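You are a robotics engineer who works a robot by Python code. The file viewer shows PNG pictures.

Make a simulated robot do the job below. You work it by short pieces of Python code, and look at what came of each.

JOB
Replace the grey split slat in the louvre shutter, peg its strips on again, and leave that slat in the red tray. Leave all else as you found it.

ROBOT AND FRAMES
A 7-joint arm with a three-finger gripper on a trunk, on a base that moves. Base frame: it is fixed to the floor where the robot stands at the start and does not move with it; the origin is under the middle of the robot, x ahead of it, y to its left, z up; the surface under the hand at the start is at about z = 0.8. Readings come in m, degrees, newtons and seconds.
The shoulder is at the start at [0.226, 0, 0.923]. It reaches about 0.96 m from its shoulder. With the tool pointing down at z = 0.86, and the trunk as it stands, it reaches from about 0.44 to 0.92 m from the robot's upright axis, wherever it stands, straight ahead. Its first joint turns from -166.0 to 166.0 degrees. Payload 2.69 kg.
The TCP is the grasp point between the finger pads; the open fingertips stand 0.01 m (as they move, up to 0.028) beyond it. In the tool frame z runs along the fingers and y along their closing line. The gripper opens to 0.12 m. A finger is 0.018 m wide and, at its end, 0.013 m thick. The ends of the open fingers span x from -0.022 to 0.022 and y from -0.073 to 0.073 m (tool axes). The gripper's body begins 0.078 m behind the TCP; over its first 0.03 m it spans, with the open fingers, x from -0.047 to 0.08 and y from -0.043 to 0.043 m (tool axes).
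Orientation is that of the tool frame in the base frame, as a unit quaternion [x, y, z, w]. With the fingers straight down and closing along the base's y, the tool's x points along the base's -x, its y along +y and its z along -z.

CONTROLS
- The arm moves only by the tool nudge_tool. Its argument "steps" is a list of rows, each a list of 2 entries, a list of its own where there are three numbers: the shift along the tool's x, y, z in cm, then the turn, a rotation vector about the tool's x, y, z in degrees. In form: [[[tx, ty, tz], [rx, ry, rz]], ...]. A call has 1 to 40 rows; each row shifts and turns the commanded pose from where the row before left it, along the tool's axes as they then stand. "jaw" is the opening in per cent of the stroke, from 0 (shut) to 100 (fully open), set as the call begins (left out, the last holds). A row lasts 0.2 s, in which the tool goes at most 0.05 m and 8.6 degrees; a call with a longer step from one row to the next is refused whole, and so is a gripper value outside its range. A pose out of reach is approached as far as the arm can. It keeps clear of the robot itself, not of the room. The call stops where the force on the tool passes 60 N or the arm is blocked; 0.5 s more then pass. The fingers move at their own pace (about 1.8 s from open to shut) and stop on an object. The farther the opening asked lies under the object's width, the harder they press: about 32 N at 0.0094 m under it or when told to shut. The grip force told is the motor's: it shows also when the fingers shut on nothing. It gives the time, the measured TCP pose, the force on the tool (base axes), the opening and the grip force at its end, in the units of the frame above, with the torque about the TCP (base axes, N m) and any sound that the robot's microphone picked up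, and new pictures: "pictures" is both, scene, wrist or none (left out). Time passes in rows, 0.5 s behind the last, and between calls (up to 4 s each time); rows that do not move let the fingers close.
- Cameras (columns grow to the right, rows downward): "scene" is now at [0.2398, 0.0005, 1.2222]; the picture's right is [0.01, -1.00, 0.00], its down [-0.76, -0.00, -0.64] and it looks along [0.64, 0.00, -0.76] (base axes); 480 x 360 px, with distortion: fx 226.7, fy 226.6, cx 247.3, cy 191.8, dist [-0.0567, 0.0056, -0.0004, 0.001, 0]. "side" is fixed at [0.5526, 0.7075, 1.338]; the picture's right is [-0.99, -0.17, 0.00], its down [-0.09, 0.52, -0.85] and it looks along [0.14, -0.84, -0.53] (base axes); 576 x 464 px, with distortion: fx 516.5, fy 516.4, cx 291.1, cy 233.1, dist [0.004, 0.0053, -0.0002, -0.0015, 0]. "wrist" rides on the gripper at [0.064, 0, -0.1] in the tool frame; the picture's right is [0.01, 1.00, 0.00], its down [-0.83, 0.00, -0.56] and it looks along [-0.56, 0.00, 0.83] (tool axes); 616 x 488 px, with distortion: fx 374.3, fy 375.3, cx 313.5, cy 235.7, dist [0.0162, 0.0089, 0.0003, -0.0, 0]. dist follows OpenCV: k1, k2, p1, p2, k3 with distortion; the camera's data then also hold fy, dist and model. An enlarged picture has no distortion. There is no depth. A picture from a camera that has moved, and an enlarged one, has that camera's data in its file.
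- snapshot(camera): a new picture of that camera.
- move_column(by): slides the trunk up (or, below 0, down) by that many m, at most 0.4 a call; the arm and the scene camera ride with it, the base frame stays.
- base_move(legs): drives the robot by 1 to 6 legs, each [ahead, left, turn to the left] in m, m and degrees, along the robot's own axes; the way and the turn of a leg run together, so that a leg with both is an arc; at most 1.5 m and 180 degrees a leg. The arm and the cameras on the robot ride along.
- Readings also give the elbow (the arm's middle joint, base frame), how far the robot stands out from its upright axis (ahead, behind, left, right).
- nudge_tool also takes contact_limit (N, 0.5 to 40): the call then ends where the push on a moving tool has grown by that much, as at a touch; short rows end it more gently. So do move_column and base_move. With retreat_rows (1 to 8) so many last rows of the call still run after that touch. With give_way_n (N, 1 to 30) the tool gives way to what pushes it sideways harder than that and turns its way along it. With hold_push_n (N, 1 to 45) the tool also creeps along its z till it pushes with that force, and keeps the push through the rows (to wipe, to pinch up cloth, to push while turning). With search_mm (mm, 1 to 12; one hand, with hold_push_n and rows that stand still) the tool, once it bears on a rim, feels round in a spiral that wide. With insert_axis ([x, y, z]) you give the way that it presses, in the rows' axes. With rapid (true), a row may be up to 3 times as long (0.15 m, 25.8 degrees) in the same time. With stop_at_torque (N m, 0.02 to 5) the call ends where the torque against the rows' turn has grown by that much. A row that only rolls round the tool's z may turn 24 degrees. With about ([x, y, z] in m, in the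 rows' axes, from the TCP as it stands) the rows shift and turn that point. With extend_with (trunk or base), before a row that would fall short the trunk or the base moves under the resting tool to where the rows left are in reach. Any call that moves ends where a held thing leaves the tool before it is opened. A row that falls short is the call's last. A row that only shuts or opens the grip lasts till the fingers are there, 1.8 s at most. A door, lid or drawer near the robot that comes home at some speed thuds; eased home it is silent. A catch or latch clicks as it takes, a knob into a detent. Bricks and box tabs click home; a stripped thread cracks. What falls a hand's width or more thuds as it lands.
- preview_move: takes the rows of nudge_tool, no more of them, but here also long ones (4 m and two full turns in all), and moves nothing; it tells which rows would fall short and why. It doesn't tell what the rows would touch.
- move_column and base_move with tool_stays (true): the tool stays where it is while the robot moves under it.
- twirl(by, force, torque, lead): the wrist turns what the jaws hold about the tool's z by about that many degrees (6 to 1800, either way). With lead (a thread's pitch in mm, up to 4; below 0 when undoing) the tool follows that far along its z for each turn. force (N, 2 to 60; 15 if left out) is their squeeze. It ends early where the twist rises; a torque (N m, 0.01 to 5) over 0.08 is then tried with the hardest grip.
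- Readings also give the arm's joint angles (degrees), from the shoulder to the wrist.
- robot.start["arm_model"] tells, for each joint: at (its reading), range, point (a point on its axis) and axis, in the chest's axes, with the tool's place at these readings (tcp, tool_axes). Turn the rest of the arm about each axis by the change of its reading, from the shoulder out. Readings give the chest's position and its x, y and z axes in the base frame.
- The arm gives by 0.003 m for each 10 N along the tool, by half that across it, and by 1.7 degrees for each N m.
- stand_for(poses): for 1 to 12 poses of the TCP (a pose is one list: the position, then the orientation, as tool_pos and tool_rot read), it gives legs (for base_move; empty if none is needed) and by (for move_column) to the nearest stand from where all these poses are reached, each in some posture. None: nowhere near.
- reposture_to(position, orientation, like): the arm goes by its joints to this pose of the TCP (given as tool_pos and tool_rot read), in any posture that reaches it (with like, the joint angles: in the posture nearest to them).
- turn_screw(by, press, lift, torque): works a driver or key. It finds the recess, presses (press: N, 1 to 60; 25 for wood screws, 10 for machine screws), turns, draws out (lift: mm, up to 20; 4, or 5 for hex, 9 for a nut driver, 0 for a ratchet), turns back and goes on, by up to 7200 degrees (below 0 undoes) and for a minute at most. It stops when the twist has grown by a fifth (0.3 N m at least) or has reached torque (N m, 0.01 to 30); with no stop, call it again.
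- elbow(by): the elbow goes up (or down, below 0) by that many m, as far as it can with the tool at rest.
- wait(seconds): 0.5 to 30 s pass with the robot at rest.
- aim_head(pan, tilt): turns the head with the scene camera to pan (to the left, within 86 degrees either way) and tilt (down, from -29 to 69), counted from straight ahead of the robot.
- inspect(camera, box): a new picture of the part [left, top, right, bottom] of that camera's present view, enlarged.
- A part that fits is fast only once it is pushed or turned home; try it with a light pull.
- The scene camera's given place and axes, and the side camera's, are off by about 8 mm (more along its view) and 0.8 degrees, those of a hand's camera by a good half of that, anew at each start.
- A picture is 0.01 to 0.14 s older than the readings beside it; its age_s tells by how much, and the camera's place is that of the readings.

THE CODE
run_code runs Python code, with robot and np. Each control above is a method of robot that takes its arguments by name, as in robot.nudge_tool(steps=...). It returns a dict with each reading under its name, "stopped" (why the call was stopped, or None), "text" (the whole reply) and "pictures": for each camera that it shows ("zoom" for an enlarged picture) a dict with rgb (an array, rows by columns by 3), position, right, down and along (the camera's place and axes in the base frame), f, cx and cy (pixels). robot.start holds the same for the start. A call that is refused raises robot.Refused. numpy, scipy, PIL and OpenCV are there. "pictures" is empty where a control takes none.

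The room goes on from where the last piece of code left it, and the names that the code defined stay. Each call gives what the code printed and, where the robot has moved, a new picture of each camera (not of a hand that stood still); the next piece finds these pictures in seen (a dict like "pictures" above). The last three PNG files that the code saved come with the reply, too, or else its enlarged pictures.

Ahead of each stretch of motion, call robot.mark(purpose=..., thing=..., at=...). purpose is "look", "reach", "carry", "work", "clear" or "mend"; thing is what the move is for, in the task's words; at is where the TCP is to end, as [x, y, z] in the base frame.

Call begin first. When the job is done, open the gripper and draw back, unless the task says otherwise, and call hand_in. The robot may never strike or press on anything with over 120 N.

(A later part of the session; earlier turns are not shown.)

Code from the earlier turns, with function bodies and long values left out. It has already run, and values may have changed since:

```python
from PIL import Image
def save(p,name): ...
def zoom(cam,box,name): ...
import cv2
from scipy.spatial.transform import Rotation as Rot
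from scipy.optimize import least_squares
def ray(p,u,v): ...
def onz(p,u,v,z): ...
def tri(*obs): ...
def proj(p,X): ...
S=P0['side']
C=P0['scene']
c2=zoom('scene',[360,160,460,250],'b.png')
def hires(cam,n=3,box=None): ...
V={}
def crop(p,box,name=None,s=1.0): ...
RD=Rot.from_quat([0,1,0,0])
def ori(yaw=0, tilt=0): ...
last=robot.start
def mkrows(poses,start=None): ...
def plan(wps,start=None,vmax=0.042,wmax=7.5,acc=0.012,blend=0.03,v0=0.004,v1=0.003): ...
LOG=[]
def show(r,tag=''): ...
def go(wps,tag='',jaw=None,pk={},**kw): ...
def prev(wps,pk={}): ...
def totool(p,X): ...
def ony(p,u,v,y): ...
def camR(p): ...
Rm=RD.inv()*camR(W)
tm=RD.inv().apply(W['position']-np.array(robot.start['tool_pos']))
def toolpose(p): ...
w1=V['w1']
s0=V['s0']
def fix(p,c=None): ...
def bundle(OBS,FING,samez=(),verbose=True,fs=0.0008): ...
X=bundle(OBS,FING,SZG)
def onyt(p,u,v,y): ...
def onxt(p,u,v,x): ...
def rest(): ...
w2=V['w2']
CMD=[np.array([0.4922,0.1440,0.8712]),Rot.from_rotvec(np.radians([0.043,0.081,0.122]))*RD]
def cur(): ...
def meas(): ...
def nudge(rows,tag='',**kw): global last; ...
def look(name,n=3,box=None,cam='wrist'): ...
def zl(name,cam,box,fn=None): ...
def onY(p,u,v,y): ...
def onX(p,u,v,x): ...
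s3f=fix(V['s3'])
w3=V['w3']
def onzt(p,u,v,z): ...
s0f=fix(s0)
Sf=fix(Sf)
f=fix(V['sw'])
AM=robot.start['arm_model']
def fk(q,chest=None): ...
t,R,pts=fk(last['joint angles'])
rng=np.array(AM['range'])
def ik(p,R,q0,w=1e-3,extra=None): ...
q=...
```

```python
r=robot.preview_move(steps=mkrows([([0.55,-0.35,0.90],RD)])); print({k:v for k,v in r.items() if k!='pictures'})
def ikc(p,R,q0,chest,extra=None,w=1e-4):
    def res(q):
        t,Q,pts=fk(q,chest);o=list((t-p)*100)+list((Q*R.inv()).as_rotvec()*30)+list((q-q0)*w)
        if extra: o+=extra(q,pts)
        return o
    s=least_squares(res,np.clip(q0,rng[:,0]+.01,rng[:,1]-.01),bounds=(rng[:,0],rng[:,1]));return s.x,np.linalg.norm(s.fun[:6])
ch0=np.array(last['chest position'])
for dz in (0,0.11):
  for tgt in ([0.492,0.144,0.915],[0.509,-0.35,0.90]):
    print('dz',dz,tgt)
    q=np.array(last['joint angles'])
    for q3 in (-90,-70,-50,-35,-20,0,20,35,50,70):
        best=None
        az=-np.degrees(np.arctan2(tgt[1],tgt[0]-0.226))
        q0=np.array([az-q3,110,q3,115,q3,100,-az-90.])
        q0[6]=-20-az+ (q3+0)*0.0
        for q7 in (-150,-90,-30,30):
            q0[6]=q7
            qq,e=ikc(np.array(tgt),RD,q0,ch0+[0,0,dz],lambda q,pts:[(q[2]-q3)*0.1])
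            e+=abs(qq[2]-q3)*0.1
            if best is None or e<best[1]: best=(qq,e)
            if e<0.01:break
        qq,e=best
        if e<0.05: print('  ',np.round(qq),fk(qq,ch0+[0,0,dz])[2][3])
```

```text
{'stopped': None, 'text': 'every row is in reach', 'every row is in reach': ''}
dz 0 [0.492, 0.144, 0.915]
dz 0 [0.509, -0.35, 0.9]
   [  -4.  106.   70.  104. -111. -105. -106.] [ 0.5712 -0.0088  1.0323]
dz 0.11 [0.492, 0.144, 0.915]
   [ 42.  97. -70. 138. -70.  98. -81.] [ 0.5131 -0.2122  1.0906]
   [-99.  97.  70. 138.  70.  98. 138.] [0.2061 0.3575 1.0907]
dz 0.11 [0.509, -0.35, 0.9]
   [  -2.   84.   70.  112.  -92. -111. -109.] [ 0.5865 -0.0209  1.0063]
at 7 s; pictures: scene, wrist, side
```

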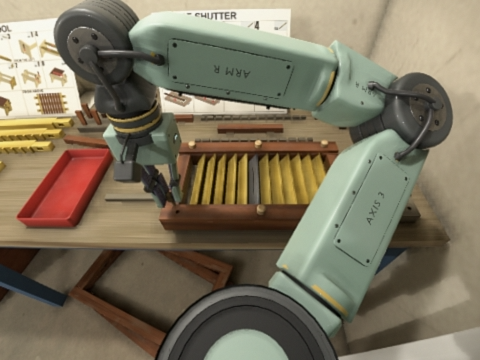

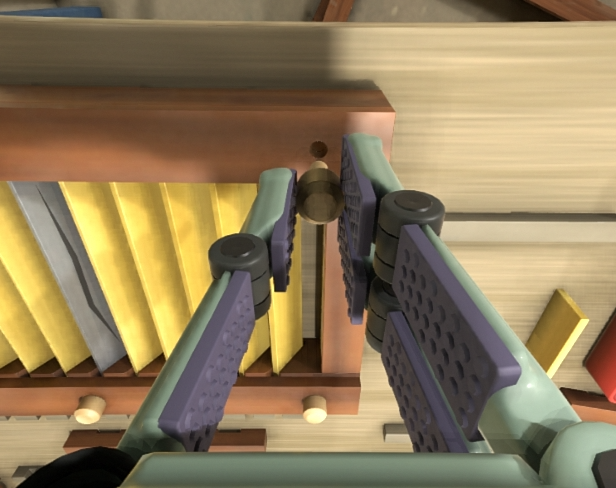

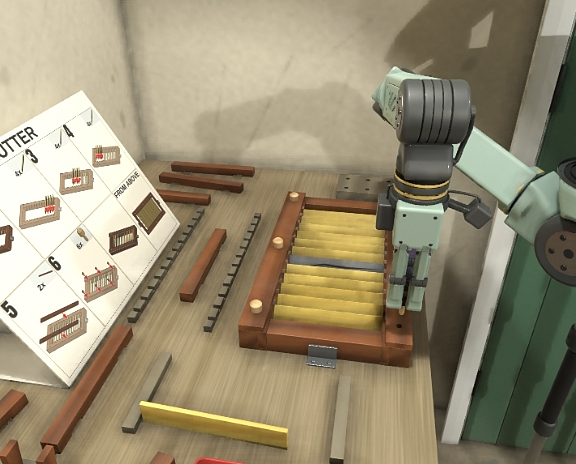

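```python
AX=np.array([np.array(a)/np.linalg.norm(a) for a in AM['axis']]);PT=np.array(AM['point']);AT=np.array(AM['at']);TA=np.array(AM['tool_axes']).T
def rod(a,t):
    K=np.array([[0,-a[2],a[1]],[a[2],0,-a[0]],[-a[1],a[0],0]]);return np.eye(3)+np.sin(t)*K+(1-np.cos(t))*K@K
def fkj(q,chest):
    R=np.eye(3);t=np.zeros(3);P=[];A=[]
    for i in range(7):
        P.append(R@PT[i]+t+chest);A.append(R@AX[i]);Ri=rod(AX[i],np.radians(q[i]-AT[i]));t=t+R@(PT[i]-Ri@PT[i]);R=R@Ri
    tcp=R@np.array(AM['tcp'])+t+chest;P=np.array(P);A=np.array(A)
    J=np.vstack([np.cross(A,tcp-P).T,A.T]);return tcp,R@TA,P,J
def solve(q,p,R,chest,it=30):
    q=q.copy();Rm_=R.as_matrix()
    for _ in range(it):
        t,Q,P,J=fkj(q,chest);e=np.r_[p-t,Rot.from_matrix(Rm_@Q.T).as_rotvec()]
        if np.linalg.norm(e)<1e-5:break
        d=np.degrees(J.T@np.linalg.solve(J@J.T+1e-5*np.eye(6),e));q+=d*min(1,15/np.abs(d).max())
    return q,np.linalg.norm(e)
def manifold(q,p,R,chest,n=130,step=7):
    q,e=solve(q,p,R,chest,100);out=[];pn=None
    if e>1e-3:return out
    for i in range(n):
        t,Q,P,J=fkj(q,chest);nv=np.linalg.svd(J)[2][-1]
        if pn is not None and nv@pn<0:nv=-nv
        pn=nv;qq=(q+180)%360-180
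        S_=P[1];Wv=P[5]-S_;Wv/=np.linalg.norm(Wv);E=P[3]-S_;E-=Wv*(E@Wv);up=np.array([0,0,1.])-Wv*Wv[2];up/=np.linalg.norm(up)
        sw=np.degrees(np.arctan2(E@np.cross(Wv,up),E@up))
        out.append((sw,qq,P[3],np.min(np.minimum(qq-rng[:,0],rng[:,1]-qq))))
        q,e=solve(q+nv*step,p,R,chest)
    return out
qn=np.array(last['joint angles'])
def report(tgt,chest,R=RD,k=4):
    m=manifold(qn,np.array(tgt),R,chest);m=sorted([a for a in m if abs(a[0])<110],key=lambda a:a[0]);ls=-999
    for sw,qq,E,mg in m:
        if sw-ls>12: ls=sw;print('   sw %4.0f'%sw,np.round(qq),E,'margin %.0f'%mg)
for dz in (0,0.11):
  for tgt in ([0.492,0.144,0.915],[0.509,-0.35,0.90]):
    print('dz',dz,tgt);report(tgt,ch0+[0,0,dz])
```

```text
dz 0 [0.492, 0.144, 0.915]
   sw -107 [-88.  93.  50. 128.  60. 118. 131.] [0.2669 0.358  0.9648] margin -3
   sw  -92 [-96. 104.  55. 128.  56. 106. 139.] [0.2173 0.3464 1.0301] margin 9
   sw  -76 [-104.  116.   59.  128.   51.   95.  147.] [0.1779 0.315  1.096 ] margin 8
   sw  -61 [-112.  128.   62.  128.   45.   85.  156.] [0.1519 0.2672 1.1566] margin -4
   sw  -46 [-120.  139.   63.  128.   37.   77.  166.] [0.1406 0.2088 1.2067] margin -15
   sw  -33 [-130.  150.   60.  128.   28.   70.  177.] [0.1423 0.1478 1.243 ] margin -26
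   sw  -19 [-147.  160.   51.  128.   17.   65. -171.] [0.1566 0.0793 1.2695] margin -36
   sw   -6 [ 178.  168.   23.  128.    5.   63. -158.] [0.1814 0.0134 1.282 ] margin -44
   sw    7 [ 122.  167.  -26.  128.   -6.   63. -145.] [ 0.2145 -0.0475  1.2816] margin -43
   sw   21 [  87.  159.  -53.  128.  -18.   66. -131.] [ 0.2597 -0.1077  1.2668] margin -35
   sw   36 [  71.  148.  -61.  128.  -30.   71. -118.] [ 0.3127 -0.1581  1.2366] margin -24
   sw   49 [  62.  137.  -63.  128.  -38.   78. -107.] [ 0.3641 -0.1911  1.1972] margin -13
   sw   64 [ 54. 125. -62. 128. -46.  87. -98.] [ 0.4195 -0.2104  1.1446] margin -1
   sw   79 [ 46. 113. -59. 128. -52.  97. -89.] [ 0.4729 -0.2108  1.0824] margin 11
   sw   92 [ 39. 103. -55. 128. -57. 107. -82.] [ 0.5122 -0.1953  1.0267] margin 8
   sw  105 [ 32.  94. -51. 128. -60. 117. -75.] [ 0.5431 -0.1669  0.9726] margin -2
dz 0 [0.509, -0.35, 0.9]
   sw -110 [  3.  91.  58. 104.  80. 120.  70.] [ 0.5838 -0.0491  0.9489] margin -5
   sw  -94 [ -2. 102.  67. 104.  72. 108.  73.] [ 0.5769 -0.0171  1.011 ] margin 7
   sw  -79 [ -6. 113.  75. 104.  64.  97.  78.] [0.5549 0.0037 1.0747] margin 11
   sw  -64 [ -9. 125.  84. 104.  54.  87.  84.] [0.52   0.0116 1.1343] margin -1
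   sw  -49 [ -9. 137.  92. 104.  44.  78.  91.] [0.4766 0.007  1.1846] margin -13
   sw  -36 [ -7. 147. 102. 104.  34.  72. 100.] [ 0.4305 -0.0076  1.2219] margin -23
   sw  -21 [  1. 158. 119. 104.  21.  66. 111.] [ 0.3771 -0.0334  1.2504] margin -34
   sw   -8 [ 24. 165. 148. 104.   8.  64. 121.] [ 0.328  -0.0644  1.2643] margin -41
   sw    5 [  68.  167. -160.  104.   -5.   63.  133.] [ 0.2804 -0.1019  1.2659] margin -43
   sw   18 [  97.  160. -125.  104.  -18.   65.  144.] [ 0.2389 -0.1415  1.2556] margin -36
   sw   30 [ 107.  151. -107.  104.  -29.   69.  154.] [ 0.2038 -0.1827  1.2342] margin -27
   sw   43 [111. 142. -97. 104. -40.  75. 163.] [ 0.1771 -0.2229  1.2032] margin -18
   sw   57 [112. 131. -87. 104. -50.  83. 171.] [ 0.158  -0.2653  1.1585] margin -7
   sw   72 [110. 119. -79. 104. -59.  92. 178.] [ 0.1516 -0.3043  1.1026] margin -6
   sw   87 [ 107.  107.  -71.  104.  -68.  103. -177.] [ 0.1603 -0.3351  1.04  ] margin -5
   sw  103 [ 102.   96.  -62.  104.  -76.  115. -173.] [ 0.184  -0.3544  0.9765] margin -1
dz 0.11 [0.492, 0.144, 0.915]
   sw -106 [-93.  84.  65. 138.  75. 111. 133.] [0.239  0.3617 1.0108] margin 4
   sw  -91 [-98.  97.  70. 138.  70.  98. 138.] [0.2068 0.3579 1.0887] margin 9
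   sw  -76 [-103.  110.   74.  138.   65.   85.  143.] [0.1849 0.3345 1.1669] margin 9
   sw  -61 [-107.  124.   78.  138.   58.   73.  150.] [0.1749 0.2941 1.2388] margin 0
   sw  -47 [-110.  137.   81.  138.   50.   62.  158.] [0.1768 0.2418 1.2986] margin -13
   sw  -34 [-113.  149.   83.  138.   40.   54.  168.] [0.1883 0.1843 1.3428] margin -25
   sw  -18 [-116.  163.   86.  138.   24.   46. -176.] [0.213  0.1097 1.3781] margin -39
   sw   -5 [-120.  175.   86.  138.    7.   42. -159.] [0.2428 0.0427 1.3923] margin -51
   sw    9 [  62.  171.  -87.  138.  -12.   43. -139.] [ 0.2817 -0.0275  1.3897] margin -47
   sw   23 [  58.  159.  -85.  138.  -29.   48. -122.] [ 0.3242 -0.0899  1.3695] margin -35
   sw   39 [  55.  144.  -82.  138.  -45.   57. -107.] [ 0.3758 -0.15    1.3262] margin -20
   sw   53 [ 52. 131. -80. 138. -54.  66. -98.] [ 0.4184 -0.1875  1.2752] margin -7
   sw   67 [ 48. 118. -76. 138. -61.  78. -90.] [ 0.4602 -0.2114  1.2097] margin 6
   sw   82 [ 44. 105. -73. 138. -67.  90. -84.] [ 0.4966 -0.2174  1.1344] margin 9
dz 0.11 [0.509, -0.35, 0.9]
   sw -108 [ -1.  82.  69. 112.  89. 112.  71.] [ 0.5857 -0.0238  0.9989] margin 3
   sw  -93 [ -5.  94.  77. 112.  81. 100.  72.] [ 0.5865 -0.0031  1.0679] margin 15
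   sw  -79 [ -7. 107.  86. 112.  73.  88.  75.] [0.5725 0.0062 1.1384] margin 17
   sw  -64 [ -7. 119.  94. 112.  64.  77.  79.] [0.5454 0.0034 1.2039] margin 5
   sw  -50 [ -5. 130. 103. 112.  54.  67.  85.] [ 0.5092 -0.0098  1.2586] margin -6
   sw  -38 [ -0. 140. 113. 112.  44.  59.  93.] [ 0.4698 -0.0297  1.2991] margin -16
   sw  -24 [  9. 149. 128. 112.  30.  52. 103.] [ 0.4216 -0.0591  1.3319] margin -25
   sw  -12 [ 26. 156. 150. 112.  16.  48. 116.] [ 0.3744 -0.0918  1.3501] margin -32
   sw    1 [  54.  159. -176.  112.   -2.   47.  130.] [ 0.3242 -0.1306  1.3558] margin -35
   sw   15 [  81.  155. -144.  112.  -20.   49.  145.] [ 0.274  -0.1737  1.3465] margin -31
   sw   29 [  97.  146. -122.  112.  -35.   54.  158.] [ 0.2295 -0.2166  1.3224] margin -22
   sw   44 [ 105.  135. -108.  112.  -49.   63.  169.] [ 0.1903 -0.2601  1.2812] margin -11
   sw   57 [108. 125. -98. 112. -59.  71. 176.] [ 0.1653 -0.2941  1.2335] margin -4
   sw   71 [ 109.  113.  -90.  112.  -69.   82. -179.] [ 0.1501 -0.324   1.1729] margin -7
   sw   86 [ 108.  101.  -82.  112.  -77.   94. -175.] [ 0.1486 -0.3452  1.1041] margin -3
   sw  101 [ 106.   88.  -73.  112.  -85.  106. -173.] [ 0.1619 -0.3551  1.0335] margin -1
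at 7 s; pictures: none, as the robot has not moved
```

```python
R90=ori(-90)
def feas(tgt,chest,R):
    m=[a for a in manifold(qn,np.array(tgt),R,chest,n=140,step=6) if 0<a[0]<180 and a[3]>0]
    if not m: return 'NONE'
    m.sort(key=lambda a:a[0]);b=max(m,key=lambda a:a[3])
    return 'sw %3.0f..%3.0f best m%2.0f q%s E%s  min elbow y %.3f'%(m[0][0],m[-1][0],b[3],np.round(b[1]).astype(int),np.round(b[2],2),min(a[2][1] for a in m))
TG={'nl':([0.492,0.144,0.92],R90),'nm':([0.492,-0.025,0.92],R90),'nr':([0.492,-0.194,0.92],R90),'fr':([0.695,-0.194,0.92],R90),'fl':([0.695,0.144,0.92],R90),
'b1':([0.509,-0.305,0.90],R90),'b6':([0.599,-0.35,0.90],R90),'b6lo':([0.599,-0.35,0.85],R90),'bar':([0.69,0.25,0.85],RD),'slat':([0.707,0.325,0.85],RD),'tray':([0.6,0.46,0.87],RD),'grey':([0.594,-0.03,0.85],ori(0,40)),'grey2':([0.594,-0.08,0.91],ori(0,40))}
print(ori(0,40).apply([0,0,1]),R90.apply([1,0,0]))
for sh in ([0,0.2,0],[0,0.2,0.1]):
    print(sh)
    for n,(t,R) in TG.items(): print('  ',n,feas(t,ch0+sh,R))
Cc=dict(C)
print([onz(C,u,v,0) for u,v in [(160,350),(67,292),(232,265),(62,303),(20,355)]])
```

```text
[ 0.      0.6428 -0.766 ] [-0.  1.  0.]
[0, 0.2, 0]
   nl sw  68..103 best m14 q[ 87 109 -53 132 -50 101 -34] E[ 0.27 -0.13  1.06]  min elbow y -0.138
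   nm sw  68.. 72 best m 4 q[113 120 -66 120 -52  93 -75] E[ 0.14 -0.09  1.12]  min elbow y -0.093
   nr sw  69..100 best m12 q[109 112 -74  97 -66 102 -97] E[ 0.15 -0.12  1.07]  min elbow y -0.148
   fr sw  58..104 best m11 q[ 73 111 -85  61 -73 104 -99] E[ 0.36 -0.11  1.06]  min elbow y -0.119
   fl sw  67..101 best m12 q[ 61 112 -74  98 -66 102 -47] E[ 0.42 -0.07  1.07]  min elbow y -0.074
   b1 sw  60..103 best m13 q[ 101  111  -84   74  -71  101 -113] E[ 0.2  -0.13  1.06]  min elbow y -0.155
   b6 sw  38..113 best m12 q[  78  111  -94   42  -73  103 -125] E[ 0.33 -0.12  1.05]  min elbow y -0.133
   b6lo sw  34..121 best m17 q[  81  107  -94   49  -74   98 -122] E[ 0.31 -0.13  1.03]  min elbow y -0.144
   bar sw  64..107 best m17 q[  49  105  -77  105  -72   98 -121] E[ 0.48 -0.04  1.02]  min elbow y -0.038
   slat sw  61..107 best m17 q[  38  107  -81   99  -71   96 -116] E[0.52 0.02 1.04]  min elbow y 0.020
   tray sw  63..105 best m16 q[ 22 108 -76 106 -69  98 -92] E[0.55 0.11 1.04]  min elbow y 0.104
   grey sw  56..124 best m 9 q[  90   83  -67   94  -54  106 -163] E[ 0.26 -0.16  0.89]  min elbow y -0.160
   grey2 sw  57..110 best m 4 q[ 92 118 -98  82 -22  96 168] E[ 0.25 -0.12  1.09]  min elbow y -0.157
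[0, 0.2, 0.1]
   nl sw  84..105 best m 5 q[ 87 104 -67 142 -64  93 -32] E[ 0.28 -0.14  1.12]  min elbow y -0.150
   nm sw 103..107 best m 5 q[102  88 -66 129 -76 110 -61] E[ 0.18 -0.16  1.03]  min elbow y -0.159
   nr sw  59..107 best m20 q[111 104 -81 105 -74  95 -94] E[ 0.14 -0.14  1.12]  min elbow y -0.155
   fr sw  50..112 best m19 q[ 77 104 -89  71 -77  96 -95] E[ 0.34 -0.13  1.11]  min elbow y -0.137
   fl sw  62..109 best m20 q[ 62 104 -81 106 -74  95 -44] E[ 0.42 -0.09  1.12]  min elbow y -0.092
   b1 sw  50..114 best m21 q[ 103  103  -88   82  -78   94 -110] E[ 0.18 -0.15  1.1 ]  min elbow y -0.160
   b6 sw  31..125 best m21 q[  83  103  -96   54  -76   94 -120] E[ 0.3  -0.14  1.1 ]  min elbow y -0.150
   b6lo sw  30..135 best m24 q[  84   99  -95   56  -80   91 -118] E[ 0.3  -0.15  1.07]  min elbow y -0.153
   bar sw  55..113 best m25 q[  50   99  -87  110  -81   90 -119] E[ 0.48 -0.05  1.08]  min elbow y -0.048
   slat sw  52..113 best m25 q[  38   99  -88  104  -81   90 -114] E[0.53 0.01 1.08]  min elbow y 0.010
   tray sw  59..113 best m24 q[ 22 100 -85 112 -78  91 -90] E[0.57 0.1  1.09]  min elbow y 0.100
   grey sw  43..128 best m 9 q[  90  114 -112   97  -25   74  163] E[ 0.26 -0.13  1.16]  min elbow y -0.154
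   grey2 sw  49..120 best m 9 q[  91  115 -108   87  -24   86  162] E[ 0.26 -0.13  1.17]  min elbow y -0.153
[array([0.3262, 0.3986, 0.    ]), array([0.5655, 0.9638, 0.    ]), array([0.7356, 0.0885, 0.    ]), array([0.5094, 0.9639, 0.    ]), array([0.2721, 1.0574, 0.    ])]
at 7 s; pictures: none, as the robot has not moved
```

```python
w0f=fix(V['w0']);w1f=fix(w1);w2f=fix(w2)
ca=crop(w2,(130,880,670,1120),'a.png',2.5)
cb=crop(w1,(20,1020,460,1180),'b.png',3)
cc=crop(V['w0'],(480,1020,1240,1160),'c.png',2)
```

```text
at 7 s; pictures: a.png, b.png, c.png
```

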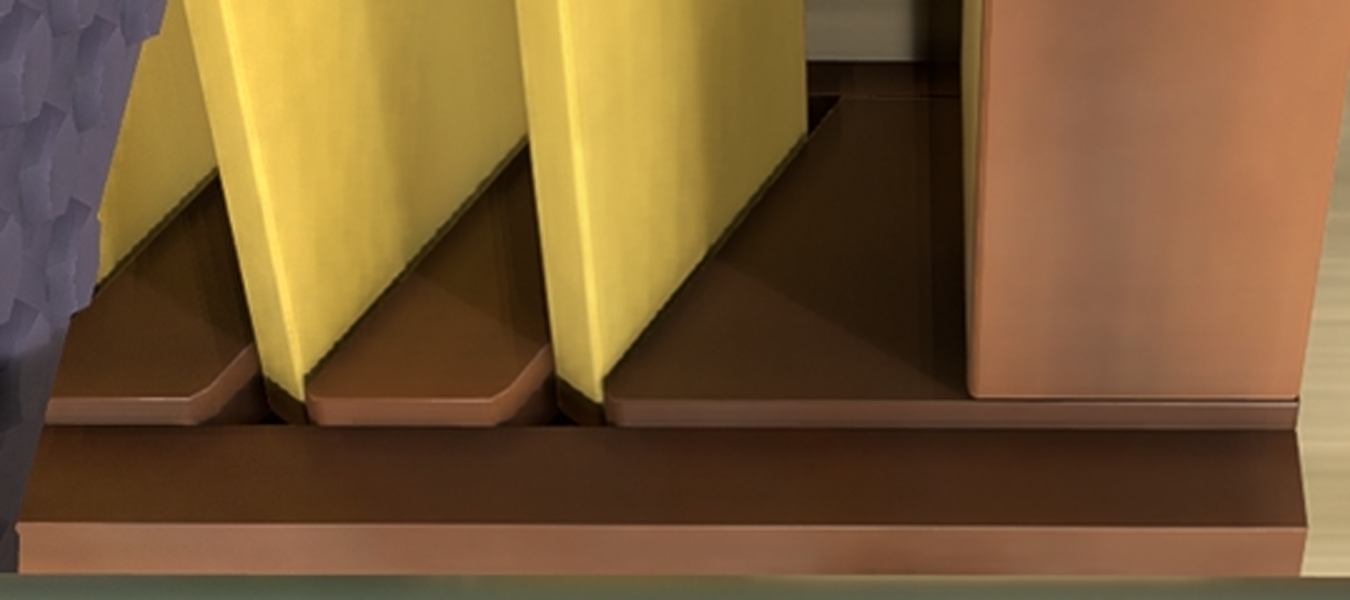

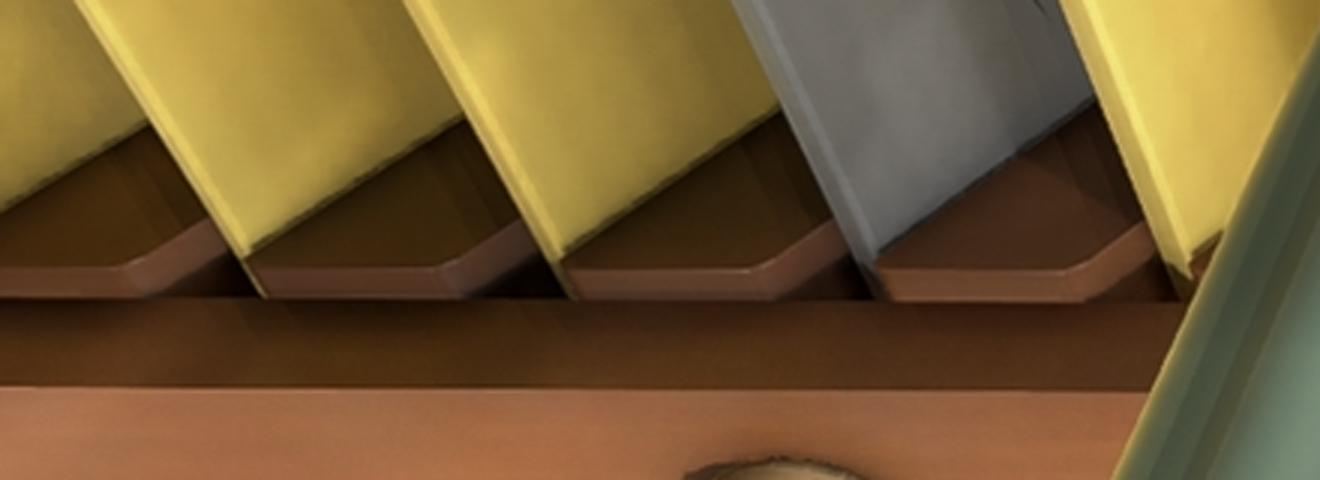

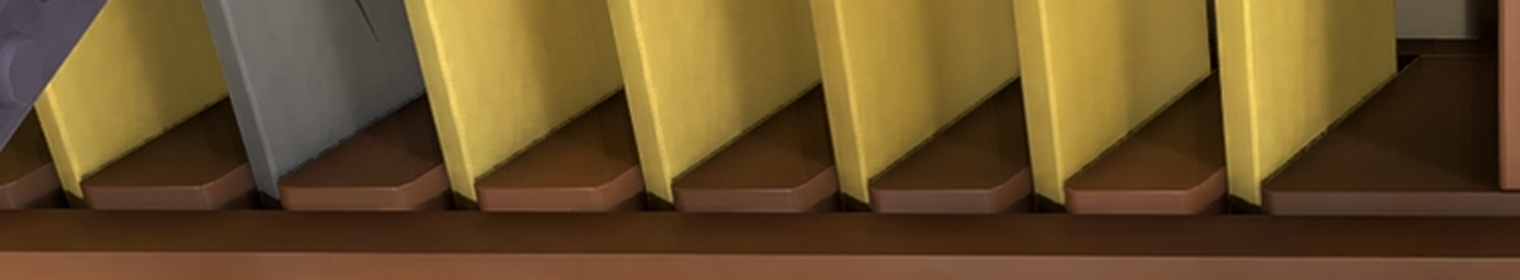

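```python
f=fix(ca)
for n,uv in dict(slat_top_up=(603,378),slat_top_lo=(556,376),slat_bot=(806,133),slot_bot=(840,96),tooth_top_l=(612,399),tooth_l2=(310,396),tooth_r=(494,398),tooth_r2=(545,346),rail=(970,397),floor=(830,61)).items():
    print(n,onX(f,*uv,0.6732+0.0017))
f=fix(cc)
for uv in [(1263,180),(1064,180),(869,180),(673,180),(478,178),(279,178),(82,177),(1396,72),(423,94),(228,97)]: print(onX(f,*uv,0.6732))
def marg(tgt,chest,R):
    m=[a for a in manifold(qn,np.array(tgt),R,chest,n=110,step=8) if 0<a[0]<180 and a[3]>0]
    if not m: return -1,0,0
    return max(a[3] for a in m),max(a[0] for a in m)-min(a[0] for a in m),min(a[2][1] for a in m)
TG['grey180']=([0.594,-0.03,0.85],ori(180,40));TG['grey2_180']=([0.594,-0.08,0.91],ori(180,40))
ks=['nl','nm','nr','b1','b6','grey','grey2','grey180','grey2_180']
print(ks)
for sh in ([-0.06,0.18,0],[-0.06,0.18,0.06],[-0.09,0.17,0.06],[-0.09,0.17,0.11],[-0.06,0.2,0.06]):
    o=[marg(TG[k][0],ch0+sh,TG[k][1]) for k in ks]
    print(sh,[(round(a[0]),round(a[1])) for a in o],round(min(a[2] for a in o),3))
```

```text
slat_top_up [0.6749 0.1181 0.8307]
slat_top_lo [0.6749 0.1138 0.8305]
slat_bot [0.6749 0.1359 0.8061]
slot_bot [0.6749 0.1392 0.802 ]
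tooth_top_l [0.6749 0.1191 0.8326]
tooth_l2 [0.6749 0.0919 0.8322]
tooth_r [0.6749 0.1085 0.8325]
tooth_r2 [0.6749 0.1126 0.8276]
rail [0.6749 0.1512 0.8325]
floor [0.6749 0.1382 0.7981]
[0.6732 0.1178 0.8314]
[0.6732 0.0907 0.8316]
[0.6732 0.0641 0.8317]
[0.6732 0.0375 0.8319]
[0.6732 0.0109 0.8317]
[ 0.6732 -0.016   0.8319]
[ 0.6732 -0.0427  0.8318]
[0.6732 0.1352 0.8073]
[ 0.6732 -0.0021  0.8134]
[ 0.6732 -0.0292  0.8143]
['nl', 'nm', 'nr', 'b1', 'b6', 'grey', 'grey2', 'grey180', 'grey2_180']
[-0.06, 0.18, 0] [(12, 30), (3, 0), (12, 35), (13, 46), (13, 93), (9, 73), (4, 59), (23, 73), (15, 59)] -0.173
[-0.06, 0.18, 0.06] [(15, 17), (17, 36), (16, 40), (18, 58), (17, 99), (8, 87), (6, 68), (26, 82), (20, 74)] -0.179
[-0.09, 0.17, 0.06] [(17, 23), (17, 35), (15, 40), (18, 59), (17, 111), (9, 90), (6, 75), (27, 90), (20, 75)] -0.189
[-0.09, 0.17, 0.11] [(19, 43), (21, 45), (19, 51), (22, 71), (21, 121), (10, 95), (8, 88), (31, 101), (24, 89)] -0.191
[-0.06, 0.2, 0.06] [(17, 23), (16, 42), (15, 40), (17, 61), (17, 130), (7, 85), (8, 68), (26, 84), (17, 69)] -0.159
at 7 s; pictures: none, as the robot has not moved
```

```python
robot.mark(purpose='look',thing='floor to the left of the base',at=CMD[0].tolist())
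r=robot.aim_head(pan=86,tilt=66); last=r; show(r)
p=r['pictures']['scene']
im=cv2.resize(p['rgb'],None,fx=2,fy=2)
for cx_,cy_,col in [(0,0,(0,0,255)),(-0.07,0.18,(255,0,0))]:
    sq=np.array([[cx_+a*0.306,cy_+b*0.306,0] for a,b in [(1,-1),(1,0),(1,1),(0,1),(-1,1),(-1,0),(-1,-1)]])
    cv2.polylines(im,[(proj(p,sq)*2).astype(np.int32)],False,col,1)
Image.fromarray(im).save('a.png')
```

```text
t 8.6 pos [0.4912, 0.1421, 0.915] rot [-0.11 -0.11  0.11] F [-0.5, -0.1, 0.1] T [0.0, 0.01, 0.03] gw 0.0167 gf 31.9 stop None
    q [41.9, 107.5, -56.5, 128.1, -54.8, 103.3, -84.3] chest z 0.9233
at 9 s; pictures: scene, wrist, side, a.png
```

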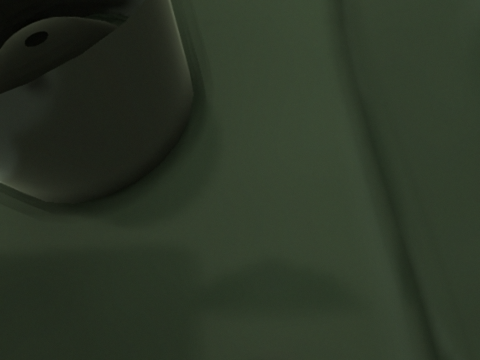

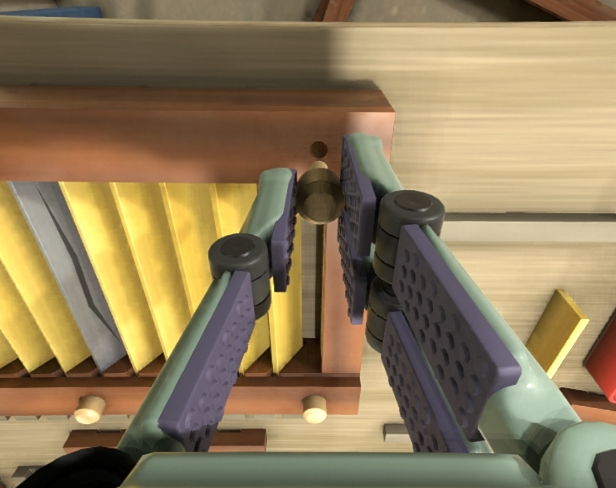

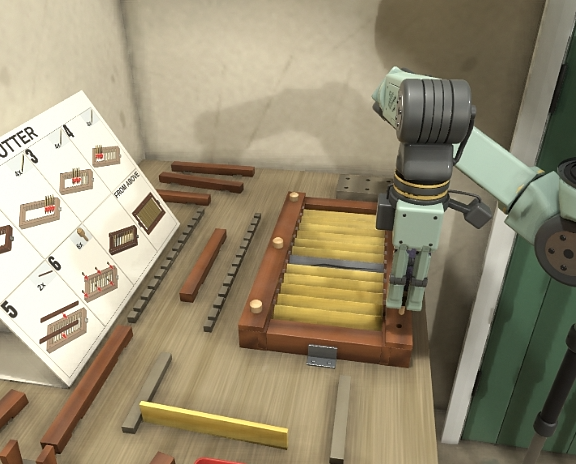

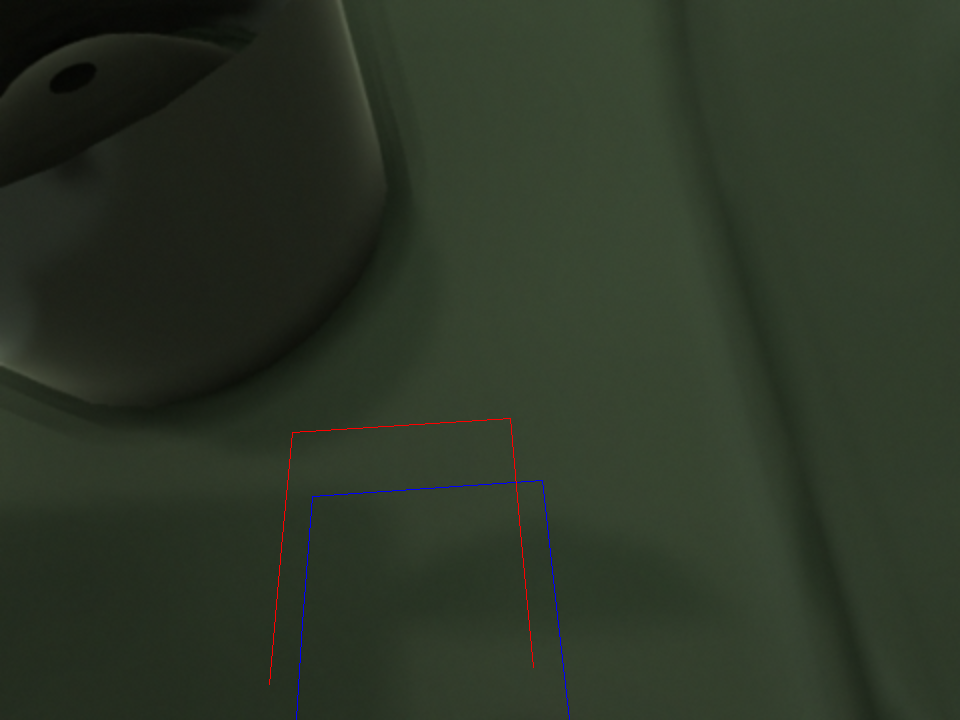

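```python
r=robot.aim_head(pan=42,tilt=52); last=r; show(r)
p=r['pictures']['scene']
im=cv2.resize(p['rgb'],None,fx=2,fy=2)
for cx_,cy_,col in [(0,0,(0,0,255)),(-0.07,0.18,(255,0,0))]:
    sq=np.array([[cx_+np.cos(a)*0.306,cy_+np.sin(a)*0.306,0] for a in np.radians(np.arange(-30,150,10))])
    cv2.polylines(im,[(proj(p,sq)*2).astype(np.int32)],False,col,1)
Image.fromarray(im).save('a.png')
```

```text
t 10.1 pos [0.4912, 0.1421, 0.915] rot [-0.11 -0.11  0.11] F [0.1, 0.2, -0.8] T [-0.01, 0.01, 0.02] gw 0.0167 gf 32.4 stop None
    q [41.9, 107.5, -56.5, 128.1, -54.8, 103.3, -84.3] chest z 0.9233
at 10 s; pictures: scene, wrist, side, a.png
```

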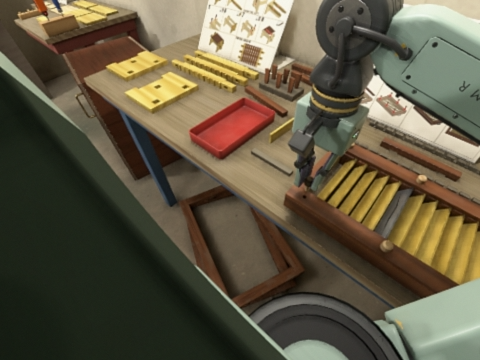

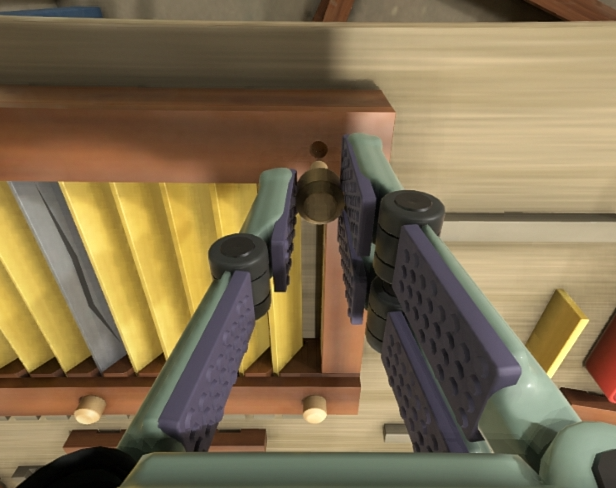

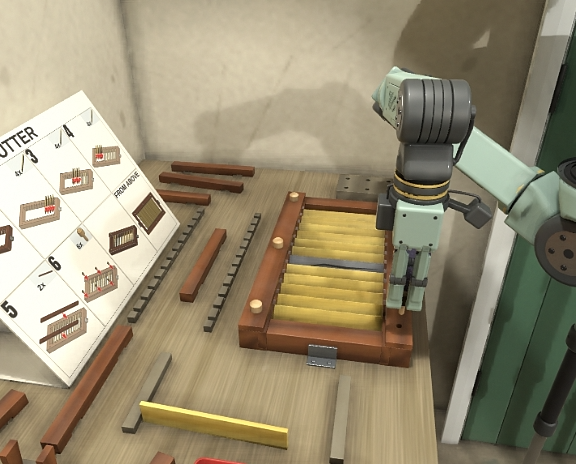

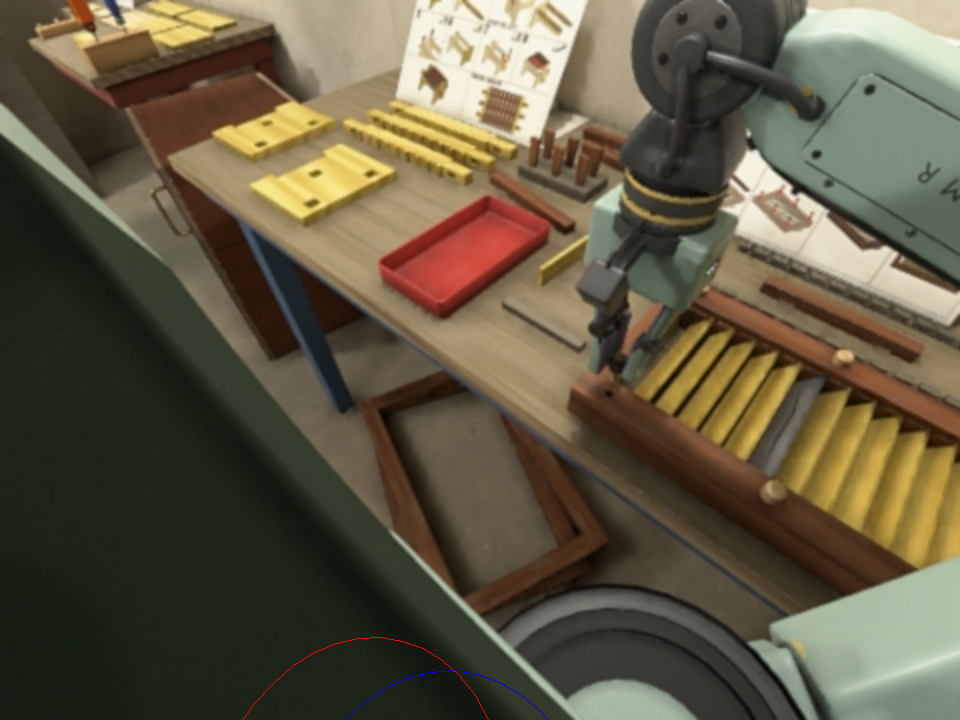

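```python
V['c1']=hires('scene',4,(150,70,330,190))
robot.mark(purpose='carry',thing='near-left peg: take a stand that keeps the elbow off the door',at=CMD[0].tolist())
r=robot.base_move(legs=[[-0.07,0.18,0]],tool_stays=True); last=r; show(r); print(r['robot x, y, heading'],r['elbow'],r['chest position'])
if not r['stopped']:
    r=robot.move_column(by=0.10,tool_stays=True); last=r; show(r); print(r['robot x, y, heading'],r['elbow'],r['chest position'])
    r=robot.aim_head(pan=-18,tilt=52); last=r
print(meas()[0])
```

```text
t 14.5 pos [0.491, 0.1388, 0.9156] rot [-0.11 -0.11 -0.11] F [0.5, -0.3, -0.4] T [0.0, 0.01, 0.01] gw 0.0167 gf 32.0 stop None
    q [65.8, 96.6, -54.3, 122.5, -63.2, 115.3, -115.1] chest z 0.9217 
[-0.0691, 0.1781, -0.3] [0.3291, -0.1329, 0.9815] [0.055, 0.1767, 0.9217]
 t 16.5 pos [0.4896, 0.1393, 0.9138] rot [ 0.   -0.11 -0.11] F [0.9, -1.0, 0.4] T [0.02, 0.05, -0.01] gw 0.0167 gf 32.3 stop None
    q [68.9, 87.6, -65.4, 131.3, -75.2, 109.9, -115.6] chest z 1.0211 
[-0.0691, 0.1782, -0.3] [0.3127, -0.1486, 1.0202] [0.0547, 0.1765, 1.0211]
[0.4907 0.1392 0.9156]
at 18 s; pictures: scene, wrist, side, 138_zoom.png, 139_zoom.png, 140_zoom.png
```

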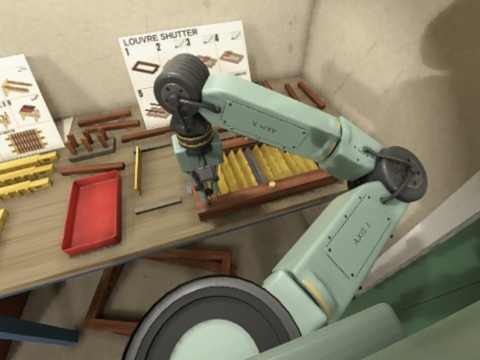

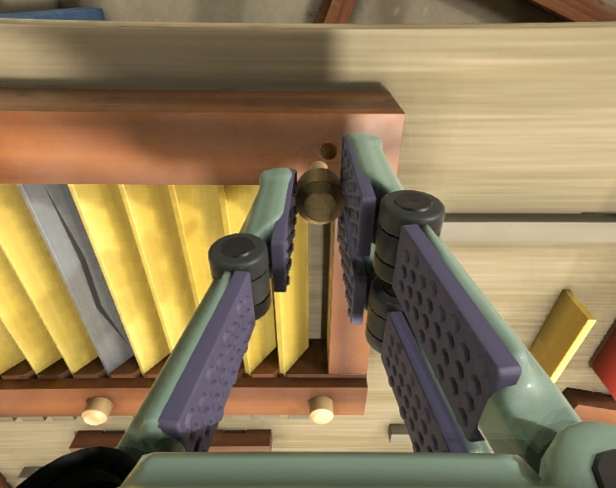

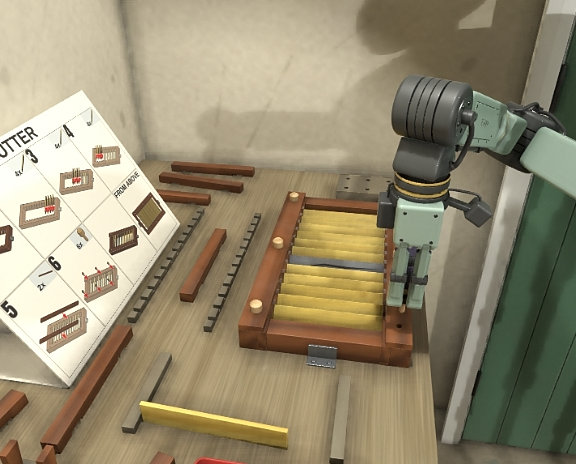

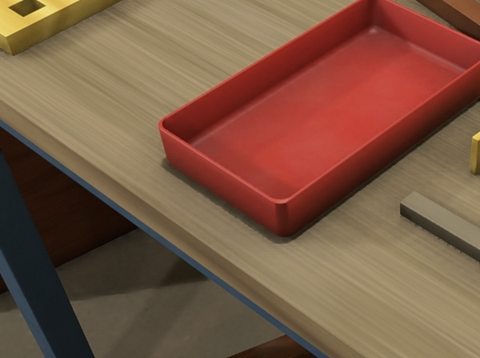

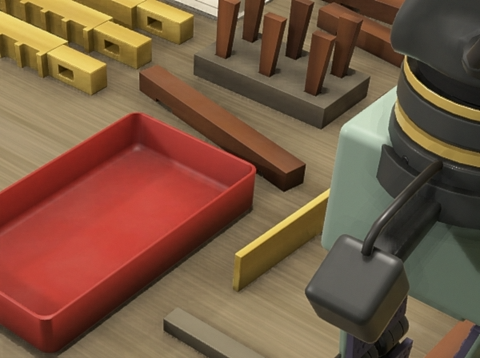

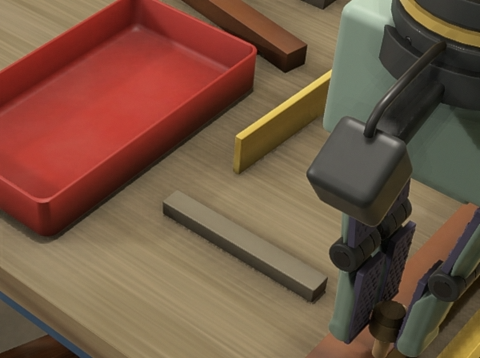

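```python
a,b=meas(); CMD[0],CMD[1]=a,RD
p=look('w4',3,(40,70,600,440)); save(p,'a.png')
print(a,np.degrees((b*RD.inv()).as_rotvec()))
```

```text
[0.4907 0.1392 0.9156] [ 0.0343 -0.0779 -0.2216]
at 18 s; pictures: a.png
```

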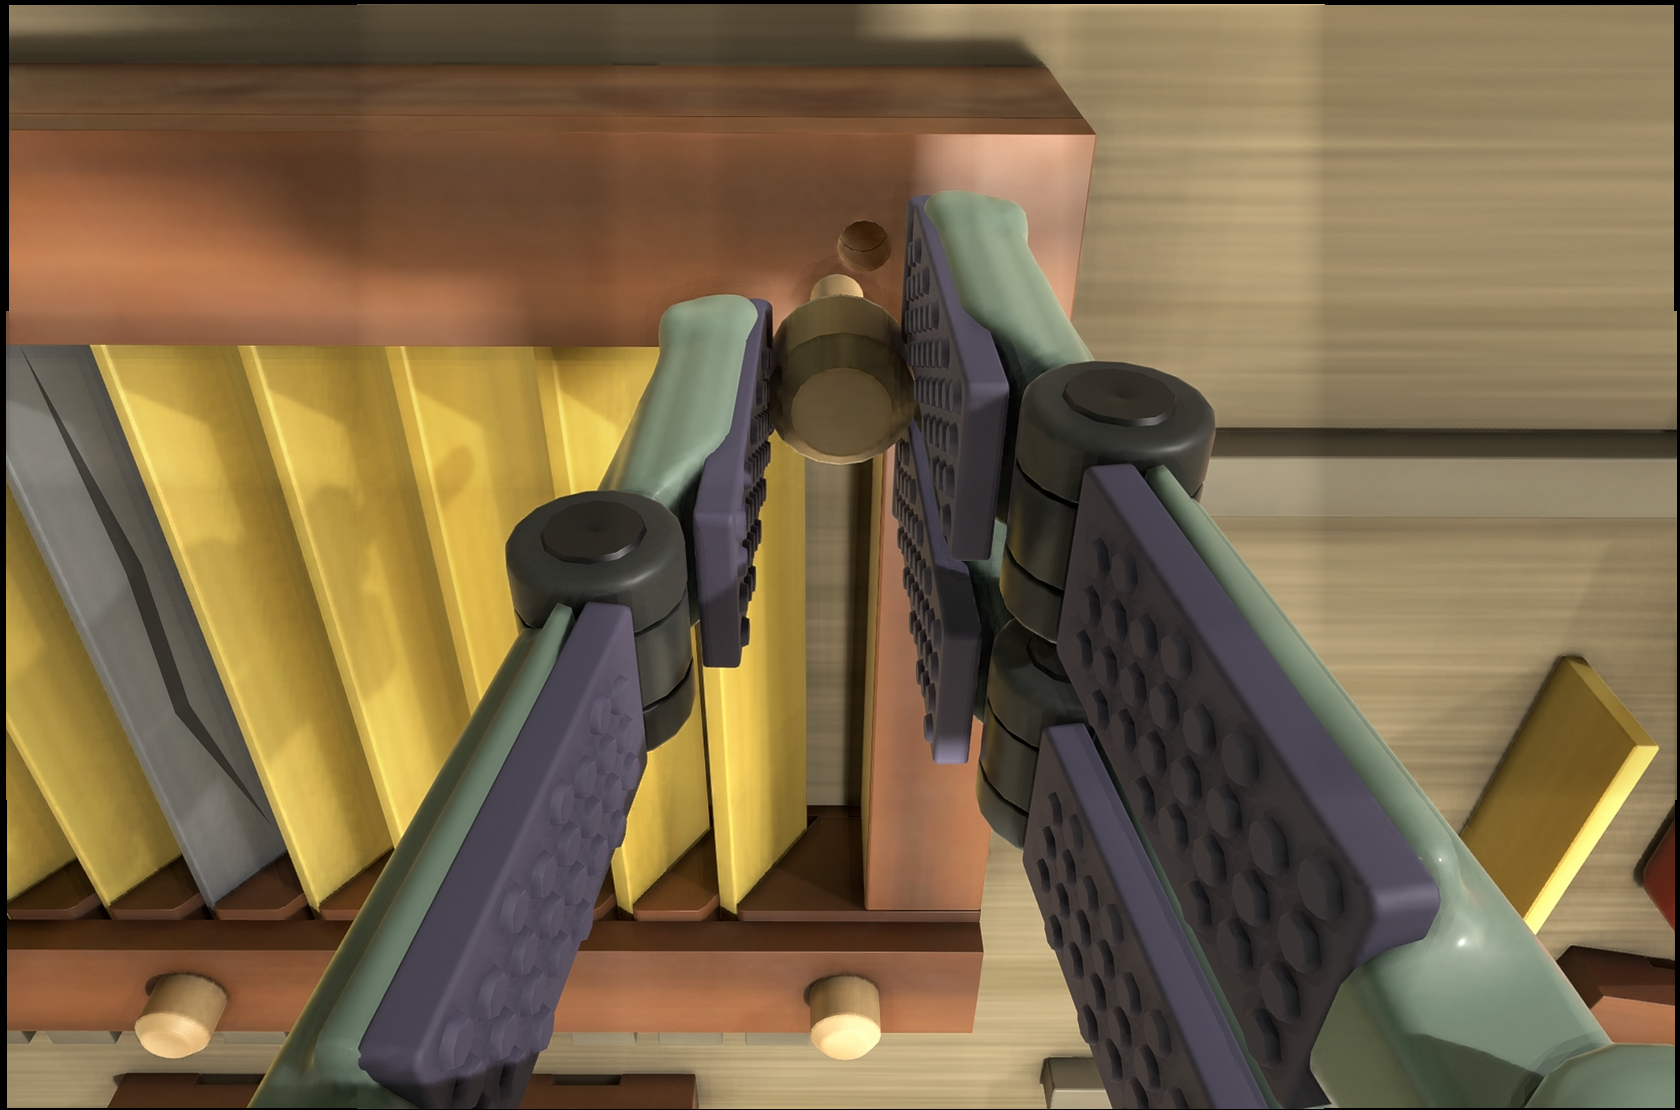

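```python
def at(p,pose=None):
    """picture with the calibrated wrist camera placed at a tool pose"""
    tp,R=pose if pose is not None else p['cmd']
    q=dict(p);q['position']=tp+R.apply(tm);M=(R*Rm).as_matrix();q['right'],q['down'],q['along']=M.T
    return fix(q)
def pnp(p,pts,sp=0.004,sr=0.3,px=1.5,pose=None):
    tp,R=pose if pose is not None else p['cmd']
    def res(x):
        q=at(p,(tp+x[:3],Rot.from_rotvec(x[3:])*R));o=[]
        for Xw,uv in pts:o+=list((proj(q,Xw)[0]-uv)/px)
        return o+list(x[:3]/sp)+list(x[3:]/np.radians(sr))
    s=least_squares(res,np.zeros(6),x_scale=1e-3);x=s.x
    print('pnp dpos mm',np.round(x[:3]*1000,2),'drot',np.round(np.degrees(x[3:]),2),'res',np.round(np.array(s.fun[:-6])*px,1))
    return tp+x[:3],Rot.from_rotvec(x[3:])*R
X['h_nl']=np.array([0.4923,0.1442,0.8415])
w4=V['w4']
po=pnp(w4,[(X['nc_top'],(1095,135)),(X['nc_bot'],(1045,67)),(X['h_nl'],(864,245)),(X['fc_in'],(983,952)),(X['fc_out'],(972,1032)),(X['rail_f'],(981,911)),(X['rail_fi'],(866,909)),(X['p_fl'],(845,1038)),(X['p_fm'],(168,1036)),(X['sl_a'],(1657,747)),(X['sl_b'],(1638,746))])
print(po[0])
CMD[0],CMD[1]=po
prev([([0.50,0.10,0.925],ori(-5)),([0.595,-0.33,0.925],R90,0.06),([0.599,-0.35,0.89],R90)])
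```

```text
pnp dpos mm [ 0.13  0.1  -0.57] drot [-0.06  0.15 -0.19] res [-0.2 -1.5  2.5  0.3 -1.5  0.7 -0.2 -0.7  0.8 -0.4 -0.9 -1.4  1.4  0.3 -1.6  0.5  0.8  1.4 -0.2  0.4 -0.8  1. ]
[0.4909 0.1393 0.915 ]
17 every row is in reach
at 18 s; pictures: scene, wrist, side
```

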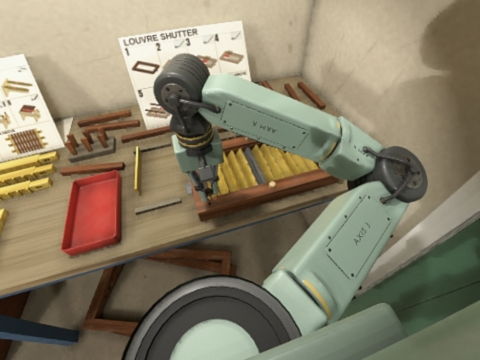

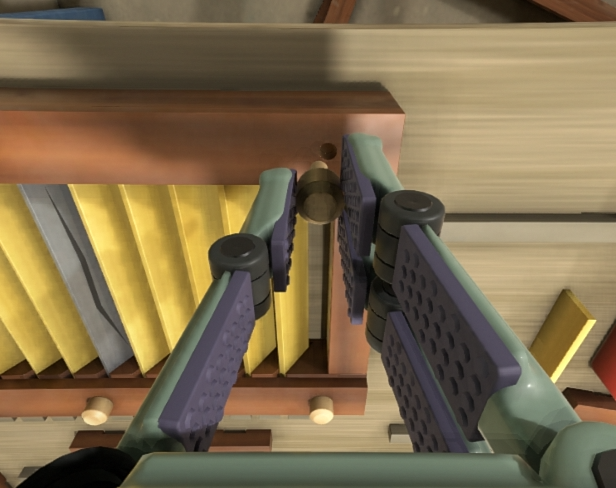

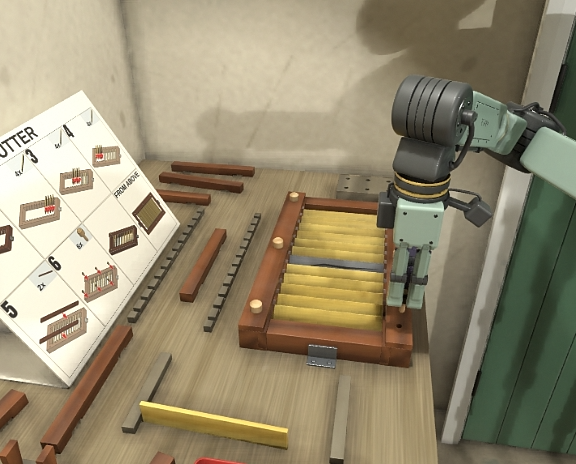

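```python
robot.mark(purpose='carry',thing='near-left peg to the peg block',at=[0.509,-0.305,0.848])
go([([0.497,0.11,0.927],ori(-6),0.02),([0.509,-0.295,0.927],R90,0.04),([0.509,-0.305,0.892],R90)],'to b1')
print(last['elbow'])
p=look('w5',3,(0,30,616,400)); save(p,'a.png')
```

```text
to b1 t 21.9 pos [0.5096, -0.3063, 0.8934] rot [  0.25  -0.25 -89.84] F [-0.1, -0.2, 0.0] T [-0.01, 0.02, 0.02] gw 0.0167 gf 31.5 stop None
    q [92.7, 98.7, -84.6, 76.9, -82.7, 96.8, -105.3] chest z 1.0223 ["joints allow a turn about the tool's z of: [280.0, -60.0]"]
    cmd [ 0.509 -0.305  0.892] read-cmd [ 0.6 -1.3  1.4] cam-cmd [-0.4 -5.6 -0.6] [ 0.01 -0.34  0.07]
[0.1702, -0.1819, 1.0804]
at 22 s; pictures: scene, wrist, side, a.png
```

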